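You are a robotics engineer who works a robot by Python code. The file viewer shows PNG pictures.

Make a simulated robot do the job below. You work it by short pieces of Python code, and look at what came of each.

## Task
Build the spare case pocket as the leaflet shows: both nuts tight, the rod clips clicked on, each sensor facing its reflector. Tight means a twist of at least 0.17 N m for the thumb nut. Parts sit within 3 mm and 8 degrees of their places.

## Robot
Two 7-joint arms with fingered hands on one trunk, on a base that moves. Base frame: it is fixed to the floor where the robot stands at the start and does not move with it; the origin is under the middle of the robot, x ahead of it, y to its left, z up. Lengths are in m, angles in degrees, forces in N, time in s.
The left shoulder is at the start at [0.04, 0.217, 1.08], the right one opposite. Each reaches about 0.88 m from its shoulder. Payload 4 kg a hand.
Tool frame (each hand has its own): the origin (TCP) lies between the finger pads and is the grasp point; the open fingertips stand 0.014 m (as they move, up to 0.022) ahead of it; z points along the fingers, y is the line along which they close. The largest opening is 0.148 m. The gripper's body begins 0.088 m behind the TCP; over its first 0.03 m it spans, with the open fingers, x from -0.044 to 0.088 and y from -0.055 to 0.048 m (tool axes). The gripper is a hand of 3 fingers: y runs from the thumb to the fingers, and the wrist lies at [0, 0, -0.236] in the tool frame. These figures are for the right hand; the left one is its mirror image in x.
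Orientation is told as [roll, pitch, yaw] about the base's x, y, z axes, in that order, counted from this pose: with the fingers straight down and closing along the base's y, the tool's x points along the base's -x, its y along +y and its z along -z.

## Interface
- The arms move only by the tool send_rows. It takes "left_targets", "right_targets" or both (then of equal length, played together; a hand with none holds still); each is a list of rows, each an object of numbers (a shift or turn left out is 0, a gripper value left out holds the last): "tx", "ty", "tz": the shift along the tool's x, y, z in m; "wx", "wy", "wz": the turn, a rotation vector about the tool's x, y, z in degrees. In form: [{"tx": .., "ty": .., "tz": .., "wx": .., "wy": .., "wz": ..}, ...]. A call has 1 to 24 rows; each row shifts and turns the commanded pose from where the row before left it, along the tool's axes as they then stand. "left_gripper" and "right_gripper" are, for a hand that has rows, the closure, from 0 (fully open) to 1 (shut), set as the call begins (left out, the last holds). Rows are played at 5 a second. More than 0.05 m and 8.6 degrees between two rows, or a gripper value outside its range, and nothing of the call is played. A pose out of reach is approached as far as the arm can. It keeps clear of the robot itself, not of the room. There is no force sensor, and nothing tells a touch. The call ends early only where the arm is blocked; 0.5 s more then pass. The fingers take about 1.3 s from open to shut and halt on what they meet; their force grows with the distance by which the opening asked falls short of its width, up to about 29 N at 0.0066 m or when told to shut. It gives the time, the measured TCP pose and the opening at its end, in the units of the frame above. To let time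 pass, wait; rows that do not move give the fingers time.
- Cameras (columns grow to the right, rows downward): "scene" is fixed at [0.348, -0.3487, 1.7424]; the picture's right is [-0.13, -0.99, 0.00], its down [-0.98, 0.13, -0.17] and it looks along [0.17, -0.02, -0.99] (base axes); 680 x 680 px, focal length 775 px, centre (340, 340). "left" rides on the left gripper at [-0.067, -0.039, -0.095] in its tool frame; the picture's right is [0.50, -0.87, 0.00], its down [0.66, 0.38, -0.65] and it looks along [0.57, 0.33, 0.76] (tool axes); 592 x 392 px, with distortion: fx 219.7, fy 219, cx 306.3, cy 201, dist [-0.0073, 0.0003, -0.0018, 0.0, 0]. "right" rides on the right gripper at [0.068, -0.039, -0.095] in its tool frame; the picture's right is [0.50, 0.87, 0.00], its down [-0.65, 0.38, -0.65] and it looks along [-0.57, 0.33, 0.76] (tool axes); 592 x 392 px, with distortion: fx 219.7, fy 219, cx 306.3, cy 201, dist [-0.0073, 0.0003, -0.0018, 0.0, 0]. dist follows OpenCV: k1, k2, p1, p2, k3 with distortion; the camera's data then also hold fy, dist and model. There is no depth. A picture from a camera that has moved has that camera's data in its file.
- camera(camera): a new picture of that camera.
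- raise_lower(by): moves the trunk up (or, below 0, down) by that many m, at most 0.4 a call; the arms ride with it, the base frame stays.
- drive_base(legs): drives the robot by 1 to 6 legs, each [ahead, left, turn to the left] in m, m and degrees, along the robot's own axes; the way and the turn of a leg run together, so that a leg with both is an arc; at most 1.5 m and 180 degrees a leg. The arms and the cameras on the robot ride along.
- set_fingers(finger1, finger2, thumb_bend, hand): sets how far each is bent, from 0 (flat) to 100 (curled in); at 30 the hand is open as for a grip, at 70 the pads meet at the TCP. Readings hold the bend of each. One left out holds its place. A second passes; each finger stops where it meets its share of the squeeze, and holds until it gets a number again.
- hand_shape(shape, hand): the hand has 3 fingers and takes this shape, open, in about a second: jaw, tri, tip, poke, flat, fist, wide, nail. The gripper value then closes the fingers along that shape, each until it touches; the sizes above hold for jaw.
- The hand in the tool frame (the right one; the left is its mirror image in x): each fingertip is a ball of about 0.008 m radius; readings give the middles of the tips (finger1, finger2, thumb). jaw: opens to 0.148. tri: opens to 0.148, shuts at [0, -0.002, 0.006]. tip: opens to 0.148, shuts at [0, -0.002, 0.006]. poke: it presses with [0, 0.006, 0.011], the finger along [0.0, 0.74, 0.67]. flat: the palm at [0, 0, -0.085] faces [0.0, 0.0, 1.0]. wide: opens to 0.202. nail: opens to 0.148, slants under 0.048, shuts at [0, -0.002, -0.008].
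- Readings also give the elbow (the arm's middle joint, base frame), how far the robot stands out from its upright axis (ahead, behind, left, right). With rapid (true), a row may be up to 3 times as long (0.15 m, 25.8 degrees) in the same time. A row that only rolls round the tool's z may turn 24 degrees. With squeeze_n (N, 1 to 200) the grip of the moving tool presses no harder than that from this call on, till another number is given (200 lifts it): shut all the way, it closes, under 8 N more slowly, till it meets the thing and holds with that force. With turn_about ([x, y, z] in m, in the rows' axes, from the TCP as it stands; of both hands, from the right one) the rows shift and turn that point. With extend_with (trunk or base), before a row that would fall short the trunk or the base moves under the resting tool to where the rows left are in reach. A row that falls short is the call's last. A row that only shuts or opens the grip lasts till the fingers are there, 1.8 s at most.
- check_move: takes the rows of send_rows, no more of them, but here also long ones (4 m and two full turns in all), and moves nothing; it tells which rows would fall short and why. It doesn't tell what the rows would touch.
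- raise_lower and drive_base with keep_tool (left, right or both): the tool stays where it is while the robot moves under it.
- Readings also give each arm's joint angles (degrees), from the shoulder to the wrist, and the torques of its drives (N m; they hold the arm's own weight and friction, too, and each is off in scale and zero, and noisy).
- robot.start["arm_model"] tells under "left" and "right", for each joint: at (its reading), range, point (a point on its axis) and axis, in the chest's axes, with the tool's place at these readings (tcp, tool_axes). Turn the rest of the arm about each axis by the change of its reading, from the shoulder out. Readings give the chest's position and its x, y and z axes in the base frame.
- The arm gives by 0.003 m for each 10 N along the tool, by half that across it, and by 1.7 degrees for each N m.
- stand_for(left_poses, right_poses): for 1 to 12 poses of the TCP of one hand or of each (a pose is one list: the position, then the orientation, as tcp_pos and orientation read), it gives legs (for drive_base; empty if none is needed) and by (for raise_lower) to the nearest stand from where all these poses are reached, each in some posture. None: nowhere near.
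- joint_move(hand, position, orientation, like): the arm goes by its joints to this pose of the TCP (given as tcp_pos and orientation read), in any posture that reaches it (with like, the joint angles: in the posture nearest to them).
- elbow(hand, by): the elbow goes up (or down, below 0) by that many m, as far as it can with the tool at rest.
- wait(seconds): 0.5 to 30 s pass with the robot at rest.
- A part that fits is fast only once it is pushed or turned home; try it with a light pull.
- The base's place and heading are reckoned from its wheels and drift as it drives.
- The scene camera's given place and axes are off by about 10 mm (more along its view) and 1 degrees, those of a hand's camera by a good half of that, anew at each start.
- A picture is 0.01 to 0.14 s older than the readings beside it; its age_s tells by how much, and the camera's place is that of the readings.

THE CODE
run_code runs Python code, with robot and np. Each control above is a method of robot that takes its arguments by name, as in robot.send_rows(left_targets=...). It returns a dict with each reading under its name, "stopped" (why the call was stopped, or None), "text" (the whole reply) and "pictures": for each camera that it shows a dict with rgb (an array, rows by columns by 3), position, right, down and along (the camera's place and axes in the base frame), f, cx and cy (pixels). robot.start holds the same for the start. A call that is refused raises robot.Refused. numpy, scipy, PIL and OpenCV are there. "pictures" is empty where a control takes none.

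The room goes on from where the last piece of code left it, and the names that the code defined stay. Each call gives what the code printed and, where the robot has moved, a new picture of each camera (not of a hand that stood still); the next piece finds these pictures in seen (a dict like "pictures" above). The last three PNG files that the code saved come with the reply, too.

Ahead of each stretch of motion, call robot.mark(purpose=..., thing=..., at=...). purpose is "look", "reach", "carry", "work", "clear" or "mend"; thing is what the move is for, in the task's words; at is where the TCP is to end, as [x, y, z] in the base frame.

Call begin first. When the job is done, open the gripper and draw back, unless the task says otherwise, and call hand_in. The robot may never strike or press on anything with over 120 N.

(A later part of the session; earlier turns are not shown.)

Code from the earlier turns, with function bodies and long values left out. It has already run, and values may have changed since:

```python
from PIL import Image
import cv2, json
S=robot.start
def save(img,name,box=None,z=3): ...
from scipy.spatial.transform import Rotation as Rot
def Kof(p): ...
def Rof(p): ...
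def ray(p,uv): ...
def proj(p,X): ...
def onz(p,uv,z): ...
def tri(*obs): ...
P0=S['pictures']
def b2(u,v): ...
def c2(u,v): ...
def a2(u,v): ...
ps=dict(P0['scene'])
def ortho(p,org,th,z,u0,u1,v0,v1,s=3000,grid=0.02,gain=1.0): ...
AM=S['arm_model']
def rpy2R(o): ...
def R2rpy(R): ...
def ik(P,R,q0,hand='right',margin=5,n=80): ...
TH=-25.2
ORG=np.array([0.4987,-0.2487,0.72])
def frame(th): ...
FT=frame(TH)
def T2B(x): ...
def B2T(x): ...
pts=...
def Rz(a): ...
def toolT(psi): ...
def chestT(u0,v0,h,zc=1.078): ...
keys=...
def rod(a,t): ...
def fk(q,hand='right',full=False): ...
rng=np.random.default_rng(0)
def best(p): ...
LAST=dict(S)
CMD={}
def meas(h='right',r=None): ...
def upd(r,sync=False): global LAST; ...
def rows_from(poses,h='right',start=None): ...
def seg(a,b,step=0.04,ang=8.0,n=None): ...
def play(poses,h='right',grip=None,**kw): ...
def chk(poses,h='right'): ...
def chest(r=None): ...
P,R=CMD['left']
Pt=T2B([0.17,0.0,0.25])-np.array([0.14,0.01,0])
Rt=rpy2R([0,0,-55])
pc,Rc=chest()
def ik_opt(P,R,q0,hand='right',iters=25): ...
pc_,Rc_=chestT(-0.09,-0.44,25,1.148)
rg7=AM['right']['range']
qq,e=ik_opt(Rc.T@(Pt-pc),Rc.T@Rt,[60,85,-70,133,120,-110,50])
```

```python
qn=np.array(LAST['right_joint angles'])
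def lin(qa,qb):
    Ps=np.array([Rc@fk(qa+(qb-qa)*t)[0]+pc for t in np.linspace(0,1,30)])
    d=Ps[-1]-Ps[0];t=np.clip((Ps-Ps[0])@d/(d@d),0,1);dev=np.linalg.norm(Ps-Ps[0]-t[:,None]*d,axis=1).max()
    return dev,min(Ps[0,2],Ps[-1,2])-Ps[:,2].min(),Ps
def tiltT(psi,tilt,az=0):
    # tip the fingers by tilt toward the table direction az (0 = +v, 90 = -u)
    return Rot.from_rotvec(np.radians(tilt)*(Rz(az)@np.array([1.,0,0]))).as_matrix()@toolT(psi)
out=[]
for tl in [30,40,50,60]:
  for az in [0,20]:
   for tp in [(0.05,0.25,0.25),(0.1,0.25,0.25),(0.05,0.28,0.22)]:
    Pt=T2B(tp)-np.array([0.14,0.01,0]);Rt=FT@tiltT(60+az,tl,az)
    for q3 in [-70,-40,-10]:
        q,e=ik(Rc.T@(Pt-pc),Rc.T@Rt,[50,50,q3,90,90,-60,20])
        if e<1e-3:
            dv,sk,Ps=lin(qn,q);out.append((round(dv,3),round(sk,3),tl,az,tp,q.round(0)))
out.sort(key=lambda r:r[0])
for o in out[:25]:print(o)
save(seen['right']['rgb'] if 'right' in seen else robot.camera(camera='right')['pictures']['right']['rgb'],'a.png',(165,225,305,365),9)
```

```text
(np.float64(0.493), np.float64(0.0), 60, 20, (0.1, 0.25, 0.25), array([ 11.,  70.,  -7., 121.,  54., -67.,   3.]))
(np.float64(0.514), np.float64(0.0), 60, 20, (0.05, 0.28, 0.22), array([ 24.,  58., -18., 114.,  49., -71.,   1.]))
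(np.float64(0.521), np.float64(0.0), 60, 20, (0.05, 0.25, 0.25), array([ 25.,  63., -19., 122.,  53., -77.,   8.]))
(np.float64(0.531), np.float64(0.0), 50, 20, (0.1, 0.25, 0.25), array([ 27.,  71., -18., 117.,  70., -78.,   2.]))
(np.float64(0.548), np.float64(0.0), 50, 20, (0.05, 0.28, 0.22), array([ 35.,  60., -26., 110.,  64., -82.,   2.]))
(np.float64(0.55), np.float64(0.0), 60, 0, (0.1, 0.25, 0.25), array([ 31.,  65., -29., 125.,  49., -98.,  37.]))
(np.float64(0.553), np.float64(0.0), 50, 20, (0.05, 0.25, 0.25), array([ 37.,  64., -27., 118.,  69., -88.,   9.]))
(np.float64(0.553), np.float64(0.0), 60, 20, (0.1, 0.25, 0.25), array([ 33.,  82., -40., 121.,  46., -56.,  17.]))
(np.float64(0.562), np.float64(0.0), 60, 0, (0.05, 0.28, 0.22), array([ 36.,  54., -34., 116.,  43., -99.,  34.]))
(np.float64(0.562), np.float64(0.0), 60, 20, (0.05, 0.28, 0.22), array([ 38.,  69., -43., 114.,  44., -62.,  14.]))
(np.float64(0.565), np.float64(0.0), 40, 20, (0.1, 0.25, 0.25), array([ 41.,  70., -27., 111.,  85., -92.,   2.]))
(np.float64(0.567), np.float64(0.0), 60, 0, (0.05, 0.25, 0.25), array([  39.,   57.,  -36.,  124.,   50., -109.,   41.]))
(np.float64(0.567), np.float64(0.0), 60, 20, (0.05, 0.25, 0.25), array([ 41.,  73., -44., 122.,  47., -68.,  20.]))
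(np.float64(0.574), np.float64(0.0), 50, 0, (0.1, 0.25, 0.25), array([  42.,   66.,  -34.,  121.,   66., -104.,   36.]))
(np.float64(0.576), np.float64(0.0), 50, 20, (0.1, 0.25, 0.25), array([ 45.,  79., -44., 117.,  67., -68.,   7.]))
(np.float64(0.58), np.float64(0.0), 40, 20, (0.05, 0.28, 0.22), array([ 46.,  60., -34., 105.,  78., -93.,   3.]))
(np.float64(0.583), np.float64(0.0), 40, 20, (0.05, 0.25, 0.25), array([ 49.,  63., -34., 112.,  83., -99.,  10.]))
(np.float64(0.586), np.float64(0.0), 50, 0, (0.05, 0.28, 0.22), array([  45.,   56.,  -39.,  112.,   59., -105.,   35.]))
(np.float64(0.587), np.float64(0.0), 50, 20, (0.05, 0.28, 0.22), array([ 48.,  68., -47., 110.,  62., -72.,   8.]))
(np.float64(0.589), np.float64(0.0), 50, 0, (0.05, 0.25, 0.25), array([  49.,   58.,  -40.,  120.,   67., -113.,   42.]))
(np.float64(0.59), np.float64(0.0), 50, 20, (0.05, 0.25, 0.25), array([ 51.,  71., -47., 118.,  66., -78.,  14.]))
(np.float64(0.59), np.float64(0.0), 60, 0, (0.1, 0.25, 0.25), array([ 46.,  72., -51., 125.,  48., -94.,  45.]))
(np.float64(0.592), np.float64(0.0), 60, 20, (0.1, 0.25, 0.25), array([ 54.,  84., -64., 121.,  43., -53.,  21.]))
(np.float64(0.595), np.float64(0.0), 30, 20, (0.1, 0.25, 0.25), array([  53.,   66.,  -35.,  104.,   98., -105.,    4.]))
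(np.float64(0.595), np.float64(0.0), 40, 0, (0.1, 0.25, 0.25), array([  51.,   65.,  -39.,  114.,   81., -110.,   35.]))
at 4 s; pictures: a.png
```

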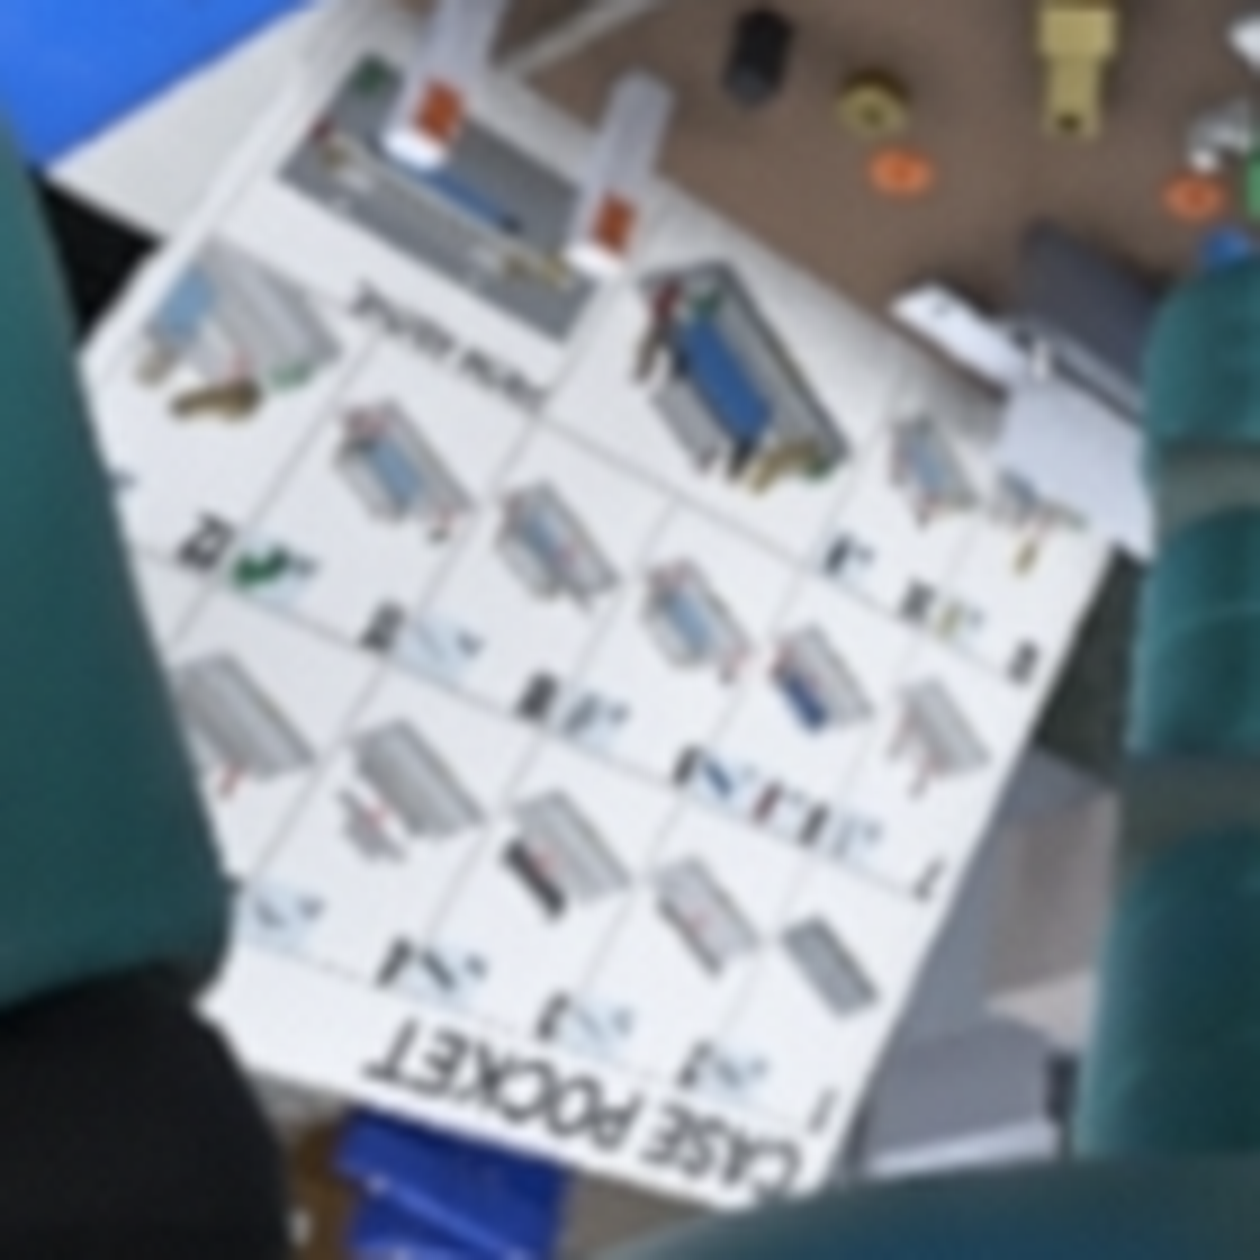

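```python
rgl=AM['left']['range'];AM['left']['range']=rgl[:6]+[[-400,400]]
keys2=keys+[('strip',(0,0.013,0.01)),('holdL',(0.19,0.0,0.0)),('sens',(0.27,0.22,0.02))]
for st in [(0.2,-0.44,-25,1.148),(0.15,-0.44,-25,1.148),(0.22,-0.42,-15,1.148),(0.15,-0.44,-35,1.148)]:
    pc_,Rc_=chestT(*st);print(st)
    for nm,p in keys2:
        q,e=ik_opt(Rc_.T@(np.array(p)-pc_),Rc_.T@toolT(0),[70,50,-90,110,-100,100,-100],'left');print('  ',nm,q.round(0),round(e,4))
AM['left']['range']=rgl
pr=robot.camera(camera='right')['pictures']['right']
save(pr['rgb'],'a.png',None,2.5)
for a,b in [((0,30),(14,28)),((76,136),(66,140)),((30,165),(24,165))]:
    X,e=tri((P0['right'],a),(pr,b));print(B2T(X),e)
for uv in [(105,115),(14,28),(5,283),(75,230)]:print(uv,B2T(onz(pr,uv,0)),B2T(onz(pr,uv,0.7)))
```

```text
(0.2, -0.44, -25, 1.148)
   guide [  74.   49.  -95.   43. -109.   84. -186.] 0.0
   refl [  81.   11. -112.   21.  -95.   86. -171.] 0.0151
   clipL [  55.   79.  -85.   87. -115.   72. -166.] 0.0
   red [  74.   40. -110.  124. -143.   87.  -90.] 0.0001
   yel [  78.   28. -111.  115. -137.   84.  -86.] 0.0
   hR [  73.   50. -106.  131. -145.   91.  -96.] 0.0001
   hL [  36.   98.  -82.  127. -131.   60. -133.] 0.0001
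   nutR [  84.   55. -102.  123. -130.   93. -114.] 0.0
   nutL [  62.   89.  -81.  124. -128.   89. -144.] 0.0
   strip [  58.   74.  -91.  122. -139.   82. -125.] 0.0
   holdL [  74.   42. -107.  115. -138.   84. -101.] 0.0001
   sens [  77.   20. -101.   48. -113.   84. -150.] 0.0001
(0.15, -0.44, -25, 1.148)
   guide [  75.   45.  -96.   45. -110.   84. -180.] 0.0001
   refl [  81.    6. -112.   20.  -95.   85. -167.] 0.0336
   clipL [  59.   75.  -87.   91. -120.   74. -158.] 0.0002
   red [  77.   31. -111.  118. -138.   85.  -87.] 0.0002
   yel [  79.   20. -111.  107. -132.   83.  -86.] 0.0001
   hR [  77.   41. -109.  126. -141.   89.  -91.] 0.0001
   hL [  40.   92.  -81.  131. -138.   70. -127.] 0.0001
   nutR [  86.   46. -104.  118. -127.   92. -109.] 0.0001
   nutL [  69.   81.  -86.  126. -131.   93. -137.] 0.0001
   strip [  64.   66.  -96.  122. -140.   84. -119.] 0.0001
   holdL [  76.   34. -109.  109. -134.   82.  -98.] 0.0002
   sens [  76.   10. -100.   33. -112.   86. -156.] 0.0
(0.22, -0.42, -15, 1.148)
   guide [  76.   35.  -97.   33. -109.   86. -192.] 0.0001
   refl [  81.    1. -113.   20.  -95.   86. -172.] 0.0259
   clipL [  64.   68.  -91.   83. -118.   76. -170.] 0.0002
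   red [  76.   31. -112.  122. -141.   86.  -93.] 0.0002
   yel [  79.   19. -113.  113. -135.   84.  -89.] 0.0001
   hR [  76.   41. -110.  128. -143.   89.  -99.] 0.0001
   hL [  45.   89.  -81.  125. -133.   73. -144.] 0.0
   nutR [  86.   44. -104.  120. -128.   92. -115.] 0.0001
   nutL [  73.   78.  -89.  121. -130.   94. -149.] 0.0001
   strip [  66.   64.  -97.  119. -139.   84. -129.] 0.0002
   holdL [  76.   33. -110.  112. -136.   83. -103.] 0.0001
   sens [  77.    8. -102.   41. -113.   85. -155.] 0.0001
(0.15, -0.44, -35, 1.148)
   guide [  71.   63.  -92.   59. -111.   82. -173.] 0.0
   refl [  78.   14.  -98.   13. -109.   91. -173.] 0.0002
   clipL [  44.   89.  -81.   96. -113.   62. -152.] 0.0001
   red [  73.   43. -109.  125. -144.   88.  -82.] 0.0001
   yel [  77.   32. -110.  116. -137.   84.  -80.] 0.0
   hR [  71.   53. -105.  133. -147.   92.  -87.] 0.0001
   hL [  34.  104.  -89.  134. -140.   52. -112.] 0.0002
   nutR [  82.   60. -100.  126. -132.   95. -106.] 0.0
   nutL [  52.   97.  -77.  131. -127.   81. -131.] 0.0001
   strip [  50.   79.  -86.  128. -142.   80. -113.] 0.0001
   holdL [  72.   47. -106.  117. -140.   84.  -93.] 0.0001
   sens [  77.   30. -101.   56. -114.   83. -142.] 0.0001
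[ 1.2611  0.9615 -0.8733] [array([-0.6, -0.7]), array([0.6, 0.7])]
[ 0.1766 -1.6818  1.6444] [array([-0.4, -0.5]), array([0.5, 0.5])]
[-0.2379 -3.6123  2.5858] [array([-0.3, -1.6]), array([0.3, 1.6])]
(105, 115) [ 0.7828  0.8912 -0.72  ] [ 0.6212  0.2314 -0.02  ]
(14, 28) [ 1.1762  0.8246 -0.72  ] [ 0.7776  0.205  -0.02  ]
(5, 283) [ 0.5633  3.631  -0.72  ] [ 0.534   1.3203 -0.02  ]
(75, 230) [ 0.4911  2.0507 -0.72  ] [ 0.5053  0.6922 -0.02  ]
at 4 s; pictures: a.png
```

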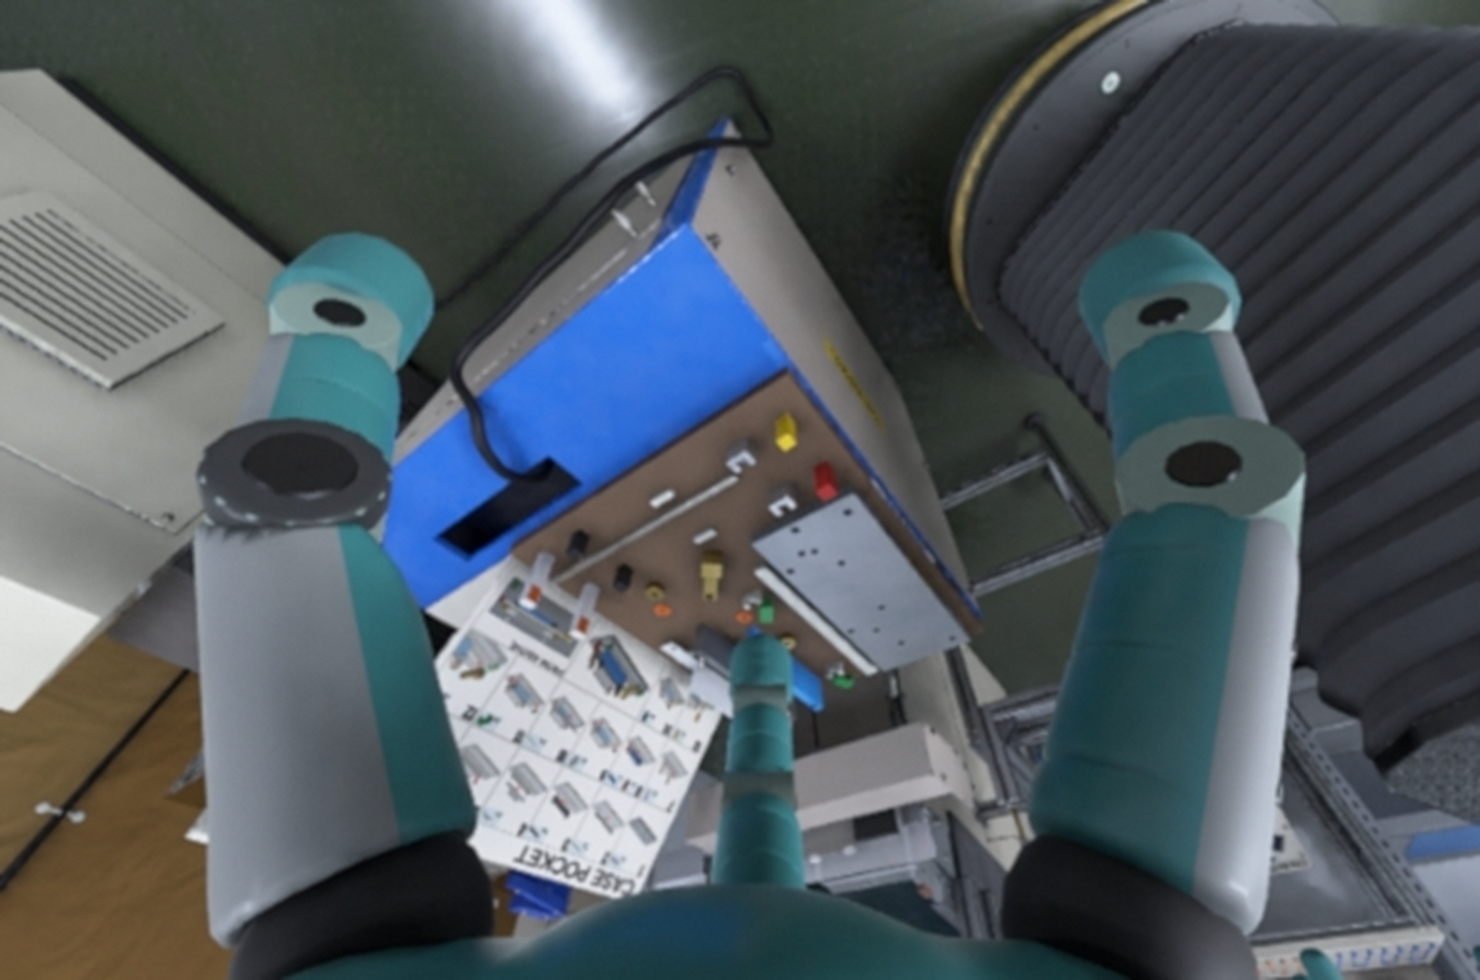

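```python
AM['left']['range']=rgl[:6]+[[-400,400]]
kk=[('guide',(-0.05,0.285,0.02)),('refl',(0.27,0.28,0.03)),('reflup',(0.27,0.28,0.09)),('red',(0.195,-0.05,0.01)),('hR',(0.143,-0.048,0.02)),('hRup',(0.143,-0.048,0.10)),('mid',(0.0,-0.048,0.03)),('midup',(0.0,-0.048,0.12)),('hL',(-0.143,-0.048,0.02)),('hLup',(-0.143,-0.048,0.10))]
res=[]
for u0 in [0.15,0.2,0.25]:
 for v0 in [-0.42,-0.45]:
  for h in [-25,-32,-40]:
    pc_,Rc_=chestT(u0,v0,h,1.148);qs_=[];es=[]
    for nm,p in kk:
        q,e=ik_opt(Rc_.T@(np.array(p)-pc_),Rc_.T@toolT(0),[70,50,-90,110,-100,100,-100],'left',iters=6);qs_.append(q);es.append(e)
    qs_=np.array(qs_);print(u0,v0,h,'e',round(max(es),3),'q4',qs_[:,3].min().round(),qs_[:,3].max().round(),kk[qs_[:,3].argmax()][0],'q5',qs_[:,4].min().round(),'q2',qs_[:,1].min().round(),qs_[:,1].max().round())
AM['left']['range']=rgl
print(proj(ps,T2B([0.78,-0.63,-0.72])),proj(ps,T2B([0.72,-0.37,-0.72])),B2T(onz(pr,(292,28),0)),B2T(onz(pr,(308,55),0)))
```

```text
0.15 -0.42 -25 e 0.018 q4 19.0 143.0 midup q5 -150.0 q2 5.0 100.0
0.15 -0.42 -32 e 0.032 q4 27.0 143.0 midup q5 -153.0 q2 16.0 110.0
0.15 -0.42 -40 e 0.048 q4 49.0 143.0 hRup q5 -154.0 q2 34.0 121.0
0.15 -0.45 -25 e 0.042 q4 20.0 141.0 midup q5 -145.0 q2 6.0 97.0
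0.15 -0.45 -32 e 0.018 q4 20.0 143.0 midup q5 -147.0 q2 14.0 108.0
0.15 -0.45 -40 e 0.026 q4 29.0 143.0 midup q5 -150.0 q2 27.0 120.0
0.2 -0.42 -25 e 0.016 q4 19.0 143.0 midup q5 -149.0 q2 9.0 107.0
0.2 -0.42 -32 e 0.03 q4 44.0 143.0 hRup q5 -152.0 q2 28.0 118.0
0.2 -0.42 -40 e 0.042 q4 59.0 143.0 hRup q5 -163.0 q2 42.0 128.0
0.2 -0.45 -25 e 0.023 q4 21.0 141.0 midup q5 -144.0 q2 11.0 104.0
0.2 -0.45 -32 e 0.007 q4 13.0 143.0 midup q5 -148.0 q2 15.0 115.0
0.2 -0.45 -40 e 0.02 q4 45.0 143.0 hRup q5 -151.0 q2 38.0 125.0
0.25 -0.42 -25 e 0.009 q4 39.0 143.0 hRup q5 -151.0 q2 22.0 113.0
0.25 -0.42 -32 e 0.022 q4 54.0 143.0 hRup q5 -161.0 q2 36.0 123.0
0.25 -0.42 -40 e 0.041 q4 63.0 143.0 hR q5 -163.0 q2 50.0 132.0
0.25 -0.45 -25 e 0.008 q4 20.0 140.0 midup q5 -146.0 q2 14.0 109.0
0.25 -0.45 -32 e 0.0 q4 37.0 143.0 hRup q5 -149.0 q2 30.0 119.0
0.25 -0.45 -40 e 0.019 q4 49.0 143.0 hRup q5 -152.0 q2 46.0 129.0
[549.3224 817.8731] [554.1177 681.2113] [ 0.5069 -0.1284 -0.72  ] [ 0.391  -0.1293 -0.72  ]
at 4 s; pictures: none, as the robot has not moved
```

```python
P,R=CMD['right']
robot.mark(purpose='look',thing='floor at the right of the bench',at=[float(x) for x in P])
r=play(seg((P,R),(P,Rz(-144)@R),ang=23.9),'right')
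print(r['right_joint angles'])
pr=robot.camera(camera='right')['pictures']['right'];im=pr['rgb'].copy()
for (u,v) in [(0.85,-0.57),(0.757,-0.31),(0.53,-0.435),(0.45,-0.63),(0.95,-0.6)]:
    q=proj(pr,T2B([u,v,-0.72]));cv2.circle(im,tuple(int(x) for x in q),3,(255,0,0),-1)
save(im,'a.png',None,2)
```

```text
[97.4, 27.6, 62.3, 111.5, 18.8, 143.0, 34.5]
at 6 s; pictures: scene, right, a.png
```

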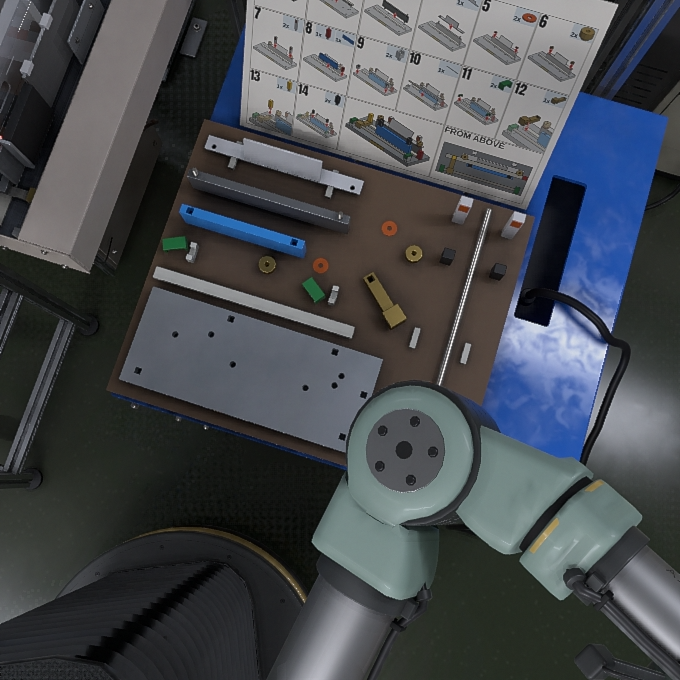

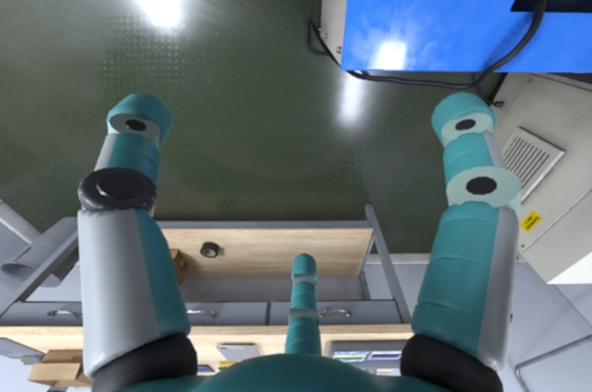

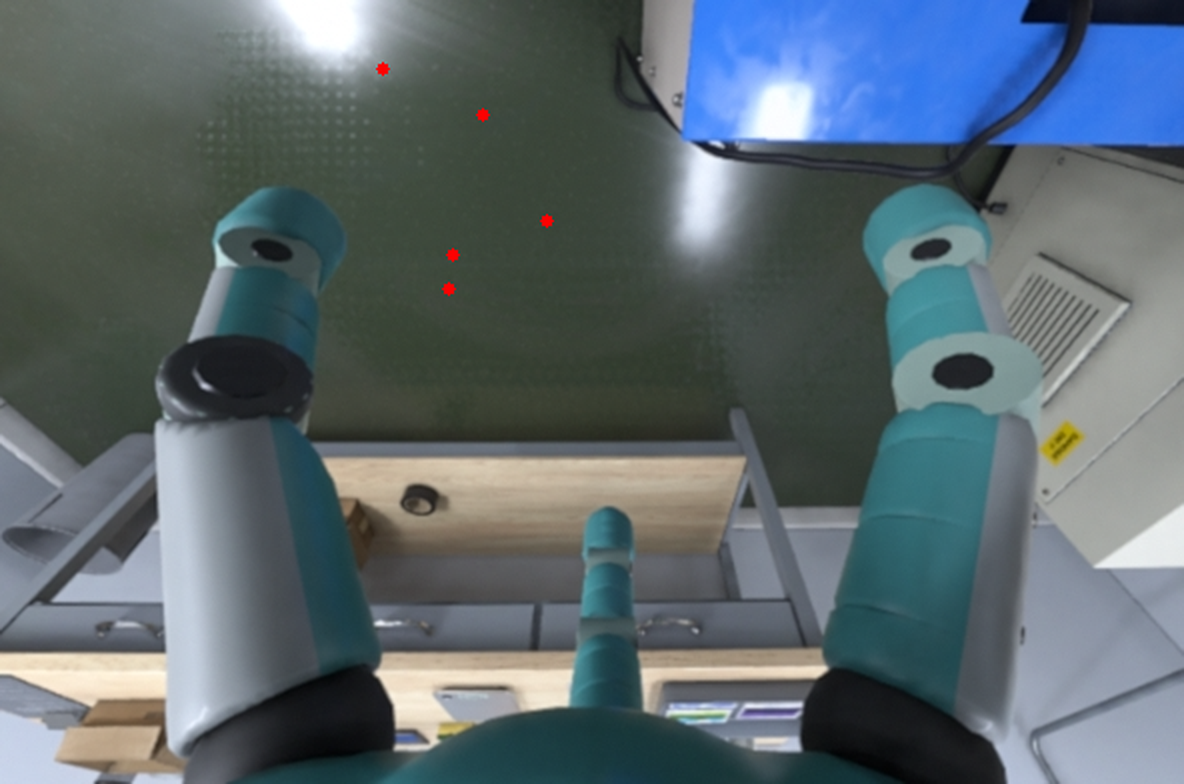

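```python
tg=T2B([0.25,-0.435,0]);print(tg)
robot.mark(purpose='reach',thing='case pocket parts on the bench',at=[0.32,-0.51,1.09])
r=upd(robot.drive_base(legs=[[float(tg[0]),float(tg[1]),0],[0,0,TH-28]]),True)
print(r['text'])
```

```text
[-0.0013 -0.2897  0.72  ]
time: 10.4
left_tcp_pos: [0.325, -0.5077, 1.0877]
left_orientation: [0.1, 0.2, -52.8]
left_width: 0.1476
left_shape: jaw
left_bend: [30.0, 30.0, 30.0]
left_fingertips: [[-0.0711, 0.0409, 0.0067], [0.0703, 0.0415, 0.007], [0.0001, -0.0821, 0.0059]]
left_joint angles: [120.5, 35.8, -92.6, 120.4, -96.9, 110.7, -41.7]
left_joint torques: [15.3, -5.57, 2.13, -0.9, 0.24, -0.22, 0.21]
left_elbow: [0.51, -0.2949, 1.3065]
right_tcp_pos: [-0.3729, -0.7772, 1.067]
right_orientation: [0.5, 0.5, 163.1]
right_width: 0.1479
right_shape: jaw
right_bend: [30.0, 30.0, 30.0]
right_fingertips: [[0.0714, 0.0408, 0.0058], [-0.0708, 0.0408, 0.0065], [0.0001, -0.0823, 0.0067]]
right_joint angles: [97.4, 27.6, 62.3, 111.4, 18.7, 143.1, 34.5]
right_joint torques: [9.16, -1.01, -6.02, -1.24, 0.04, 0.14, 0.19]
right_elbow: [-0.1208, -0.8164, 1.2015]
trunk travel left (down, up): [-0.319, 0.187]
robot x, y, heading: [0.0011, -0.2886, -52.7]
stands out: [0.464, 0.276, 0.468, 0.675]
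chest position: [0.0009, -0.2956, 1.147]
chest axes: [[0.6027, -0.798, -0.0038], [0.798, 0.6027, 0.0008], [0.0017, -0.0035, 1.0]]
at 10 s; pictures: scene, right, left
```

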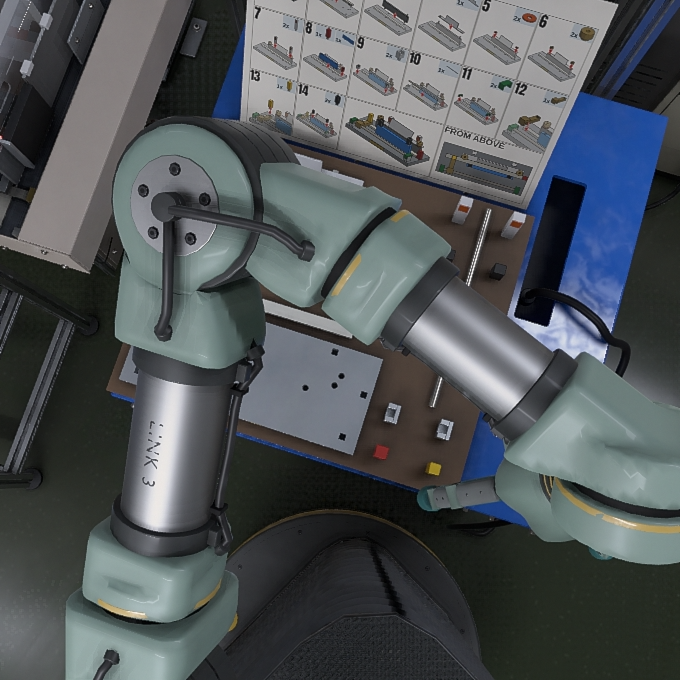

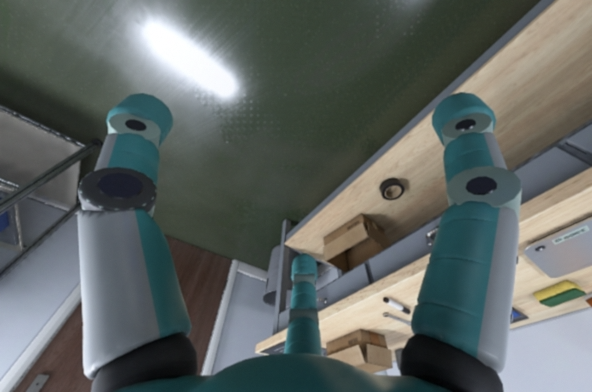

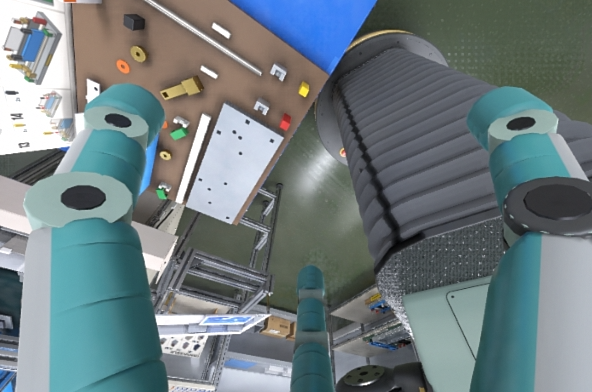

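```python
VIEWS=[]
def snap(name=None,n=1):
    rr=[robot.camera(camera='left') for i in range(n)];p=dict(rr[0]['pictures']['left'])
    if n>1:p['rgb']=np.clip(np.mean([x['pictures']['left']['rgb'].astype(float) for x in rr],0)+.5,0,255).astype(np.uint8)
    src=rr[0] if 'left_tcp_pos' in rr[0] else LAST
    p['tcp']=meas('left',src);p['cmd']=CMD['left'];p['name']=name;p['tips']=np.array(src['left_fingertips']);p['q']=np.array(src['left_joint angles']);p['chest']=chest(src);p['pos0']=np.array(p['position']);p['R0']=Rof(p)
    VIEWS.append(p);return p
v0_=snap('drive',3)
Pm,Rm=v0_['tcp'];CAMt=Rm.T@(v0_['position']-Pm);CAMR=Rof(v0_)@Rm;print(CAMt,CAMR)
print(robot.camera(camera='left').keys())
def camat(P,R):
    Rc_=CAMR@R.T
    return dict(position=P+R@CAMt,right=Rc_[0],down=Rc_[1],along=Rc_[2],f=219.7,fy=219.0,cx=306.3,cy=201.0,dist=v0_['dist'])
mask=np.zeros((392,592),np.uint8)
cv2.fillPoly(mask,[np.array([(0,392),(20,190),(80,100),(125,78),(170,110),(145,200),(175,392)]),np.array([(465,110),(505,80),(565,110),(592,170),(592,392),(470,392),(500,200)]),np.array([(288,392),(293,260),(328,260),(338,392)])],1)
print([B2T(x).round(3) for x in pts])
def leaf(u,s): return T2B([u,0.325+s*0.5,-0.02+s*0.866])
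tgt=np.array([leaf(u,s) for u in (-0.115,-0.05,0.02,0.08,0.145) for s in (0.11,0.19,0.27)])
pc,Rc=chest();qn=np.array(LAST['left_joint angles']);out=[]
for it in range(30000):
    tp=rng.uniform([-0.12,0.2,0.12],[0.2,0.42,0.32]);psi=rng.uniform(-20,60);tl=rng.uniform(0,60);az=rng.uniform(-60,40)
    P=T2B(tp);R=FT@tiltT(psi,tl,az)
    tips=(P+v0_['tips']@R.T-ORG)@FT
    if ((tips[:,1]-0.325)*0.866-(tips[:,2]+0.02)*0.5).max()>-0.055 or tips[:,2].min()<0.1:continue
    c=camat(P,R);Xc=(tgt-c['position'])@Rof(c).T
    if Xc[:,2].min()<0.03:continue
    uv=Xc[:,:2]/Xc[:,2:]*219.5+[306,201]
    if uv.min()<3 or uv[:,0].max()>588 or uv[:,1].max()>388:continue
    if mask[uv[:,1].astype(int),uv[:,0].astype(int)].sum()>0:continue
    ar=cv2.contourArea(cv2.convexHull(uv[:6].astype(np.float32)))
    out.append((ar,tp,psi,tl,az))
out.sort(key=lambda r:-r[0]);n=0
for ar,tp,psi,tl,az in out[:150]:
    q,e=ik(Rc.T@(T2B(tp)-pc),Rc.T@FT@tiltT(psi,tl,az),[70,50,-90,80,-110,80,-120],'left')
    if e<1e-3:
        print(round(np.sqrt(ar/(65*160)),2),tp.round(3),round(psi),round(tl),round(az),q.round(0));n+=1
        if n>8:break
```

```text
[-0.0676 -0.0388 -0.0948] [[ 0.5006 -0.8657  0.0009]
 [ 0.6558  0.3785 -0.6533]
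 [ 0.5652  0.3276  0.7571]]
dict_keys(['stopped', 'text', 'taken', 'pictures'])
[array([ 0.103, -0.463, -0.719]), array([ 0.166, -0.434, -0.719]), array([ 0.165, -0.327, -0.691]), array([ 0.19 , -0.082, -0.619]), array([ 0.28 , -0.092, -0.594]), array([ 0.45 , -0.169, -0.562]), array([ 0.443, -0.138, -0.607])]
0.81 [0.079 0.318 0.261] 18 55 -58 [  69.   78.  -69.   79.  -73.   52. -164.]
0.81 [0.002 0.313 0.224] 19 56 -40 [  66.   88.  -79.   88.  -73.   28. -157.]
0.79 [-0.001  0.321  0.235] 5 53 -35 [  74.   87.  -82.   90.  -91.   33. -159.]
0.79 [0.088 0.361 0.242] -12 45 -31 [  85.   71.  -87.   84. -115.   52. -161.]
0.78 [-0.001  0.29   0.202] -13 55 -35 [  72.   91.  -89.   96.  -95.   22. -167.]
0.78 [0.069 0.349 0.256] -17 43 -26 [  90.   74.  -90.   88. -120.   58. -165.]
0.77 [-0.011  0.338  0.26 ] 16 57 -34 [  73.   87.  -79.   86.  -87.   33. -152.]
0.77 [0.064 0.292 0.236] 15 56 -49 [  66.   85.  -75.   92.  -76.   34. -155.]
0.77 [0.032 0.331 0.228] 30 51 -34 [  71.   82.  -77.   90. -104.   38. -124.]
at 10 s; pictures: none, as the robot has not moved
```

```python
def PT(u,v,z,psi,tilt=0,az=0): return (T2B([u,v,z]),FT@tiltT(psi,tilt,az))
A1=PT(0.19,0.07,0.17,15);A2=PT(0.06,0.31,0.235,8,46,-35)
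p1=seg(CMD['left'],A1,step=0.045);p2=seg(A1,A2,step=0.045)
print(len(p1),len(p2));print(chk(p1+p2,'left'))
```

```text
6 7
every row is in reach
left fingertips at the last pose, as now bent (base frame): [[0.762, -0.499, 1.007], [0.819, -0.389, 0.937], [0.687, -0.431, 0.907]]
at 10 s; pictures: scene
```

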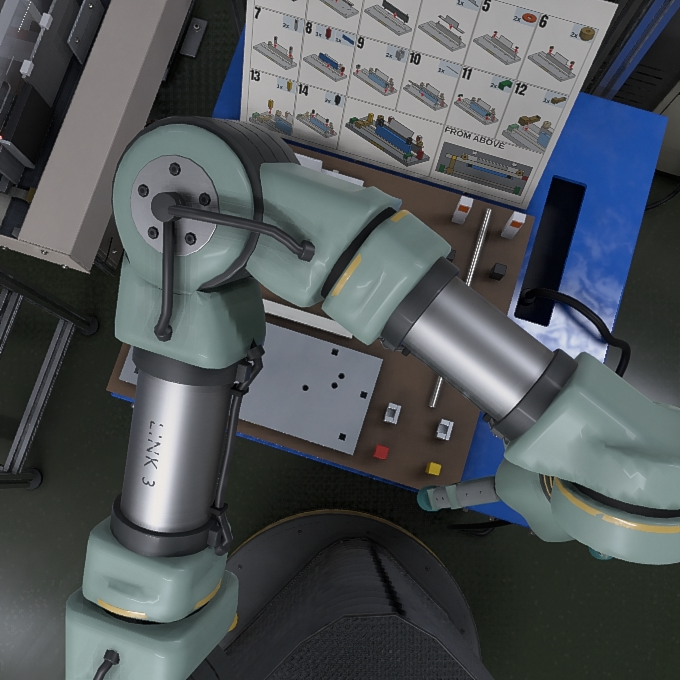

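```python
def L(x): return [round(float(a),4) for a in x]
def err():
    P,R=meas('left');Pc,Rc_=CMD['left']
    print('tcpT',(B2T(P)*1000).round(1),'meas-cmd',((P-Pc)@FT*1000).round(1),'rot',(np.degrees(Rot.from_matrix(R@Rc_.T).as_rotvec())@FT).round(2),'w',LAST['left_width'],'q',LAST['left_joint angles'],'chest',LAST['chest position'],'t',LAST['time'])
robot.mark(purpose='look',thing='leaflet',at=L(A2[0]))
play(p1,'left');err();v1=snap('over',3)
play(p2,'left');err();v2=snap('leaflet',4)
save(v1['rgb'],'a.png',None,2.6);save(v2['rgb'],'b.png',None,2.6)
```

```text
tcpT [187.2  69.3 169.6] meas-cmd [-2.8 -0.7 -0.4] rot [-0.05 -0.22 -0.1 ] w 0.1476 q [104.5, 58.1, -113.6, 120.2, -116.1, 91.1, -104.1] chest [-0.0011, -0.2947, 1.147] t 12.2
tcpT [ 56.6 311.2 235.3] meas-cmd [-3.4  1.2  0.3] rot [-0.04 -0.12 -0.05] w 0.1476 q [98.6, 81.6, -105.2, 94.9, -107.2, 43.4, -139.0] chest [-0.0002, -0.2934, 1.1471] t 15.0
at 15 s; pictures: scene, left, a.png, b.png
```

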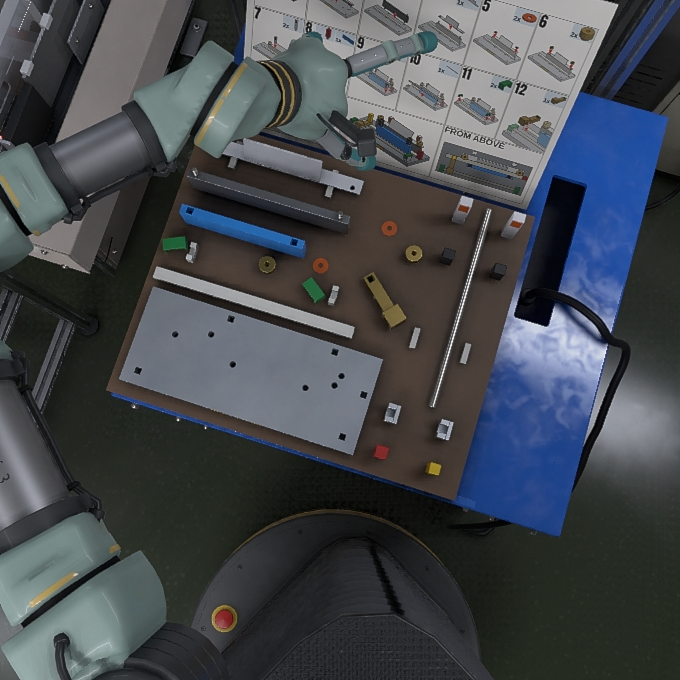

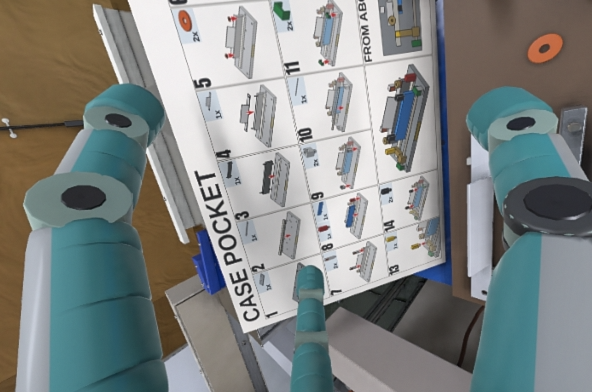

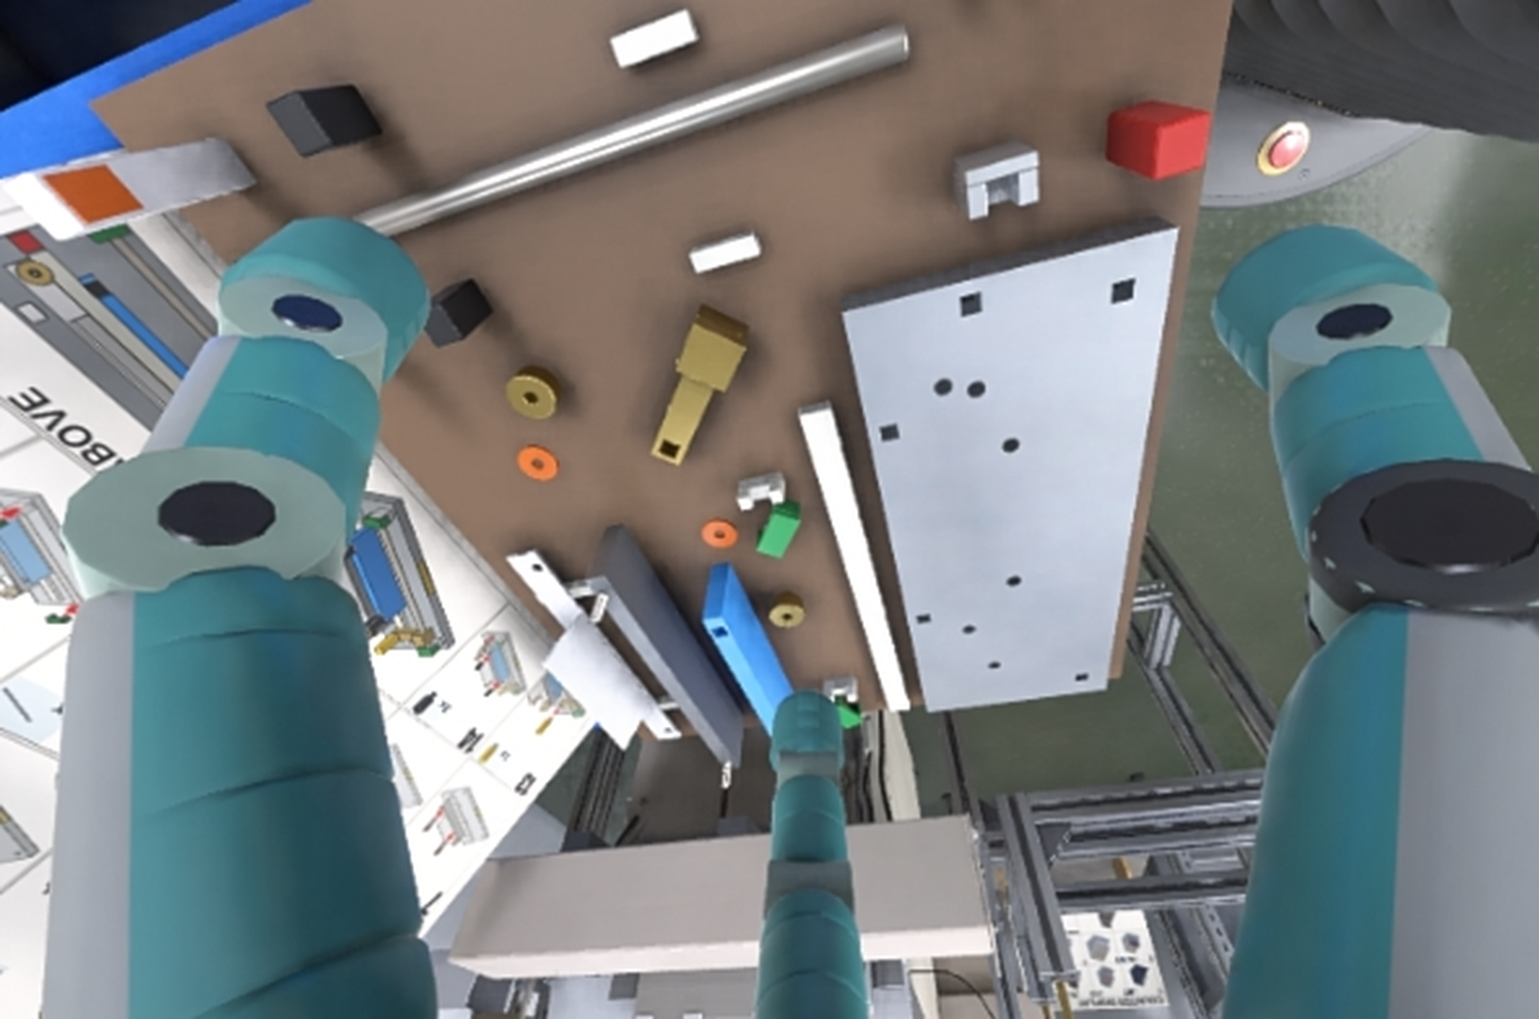

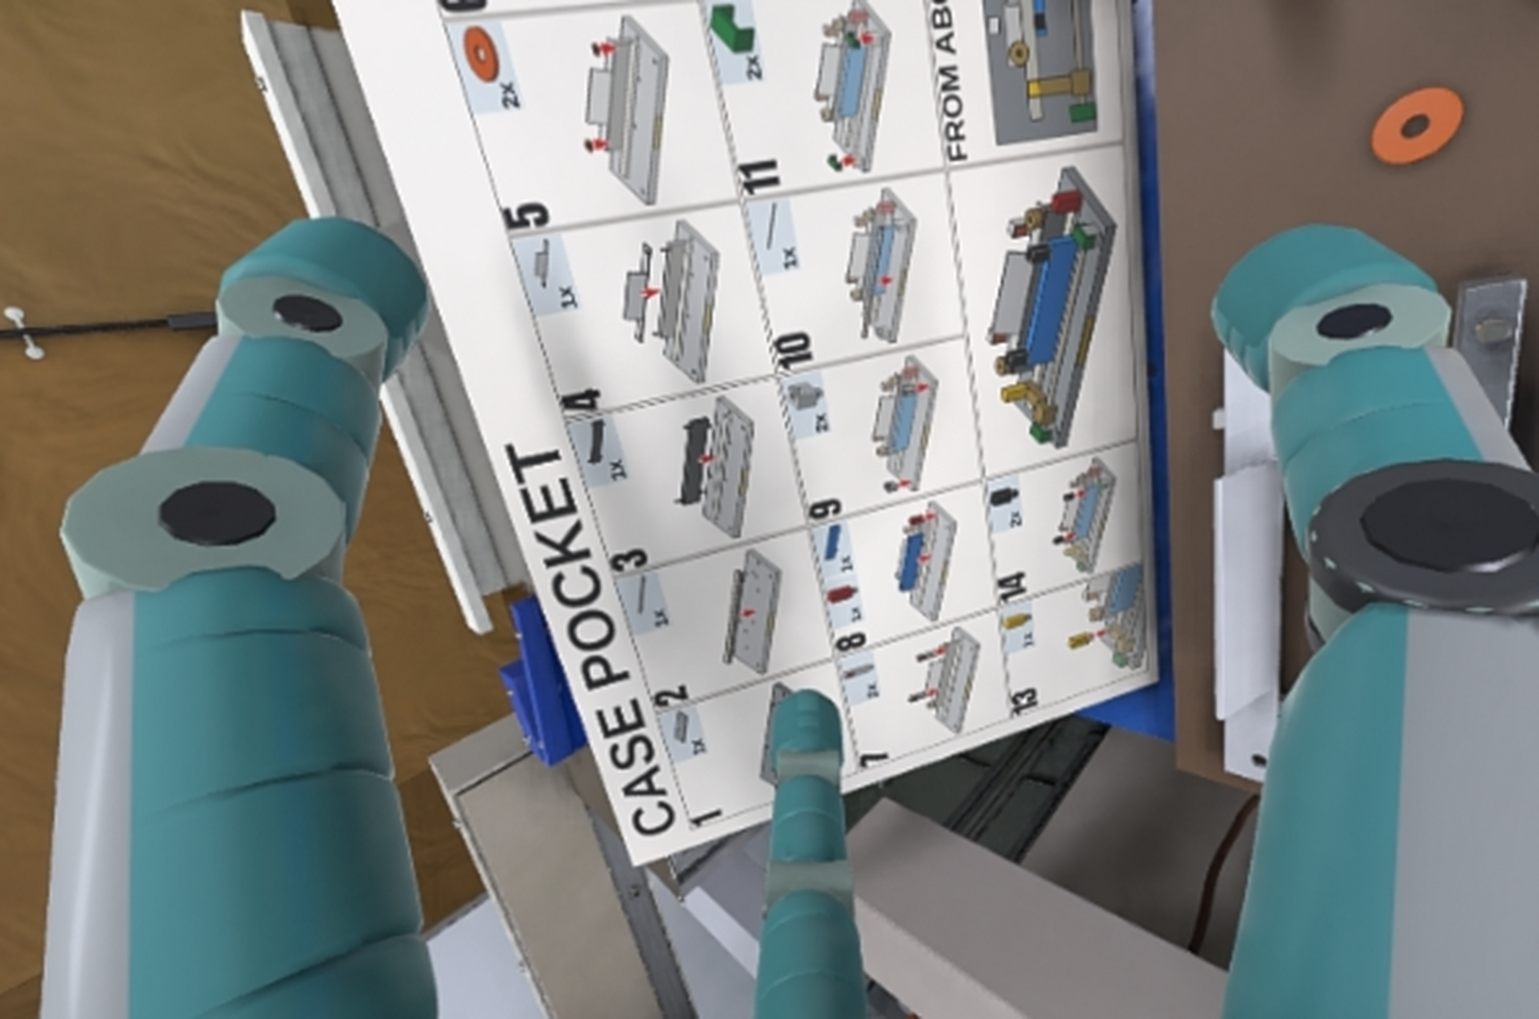

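```python
def d26(u,v,z=2.6): return ((u+.5)/z-.5,(v+.5)/z-.5)
src=np.array([d26(690,828),d26(443,14),d26(1127,143),d26(1148,672)],np.float32)
src=cv2.undistortPoints(src[:,None],Kof(v2),np.array(v2['dist']),P=Kof(v2))[:,0]
dst=np.array([[0,0],[1500,0],[1200,1170],[0,1170]],np.float32)*1.25+20
und=cv2.undistort(v2['rgb'],Kof(v2),np.array(v2['dist']))
Hl=cv2.getPerspectiveTransform(src,dst)
o=cv2.warpPerspective(v2['rgb'],Hl,(2000,1500),flags=cv2.INTER_LANCZOS4);Image.fromarray(o).save('a.png')
def scn(n=4):
    p=dict(P0['scene']);p['rgb']=np.clip(np.mean([robot.camera(camera='scene')['pictures']['scene']['rgb'].astype(float) for i in range(n)],0)+.5,0,255).astype(np.uint8);return p
s1=scn(6)
Image.fromarray(ortho(s1,ORG,TH,0.72,0.10,0.32,-0.10,0.14,s=6000,gain=1.4)).save('b.png')
save(v1['rgb'],'c.png',(200,0,480,220),6)
```

```text
at 15 s; pictures: a.png, b.png, c.png
```

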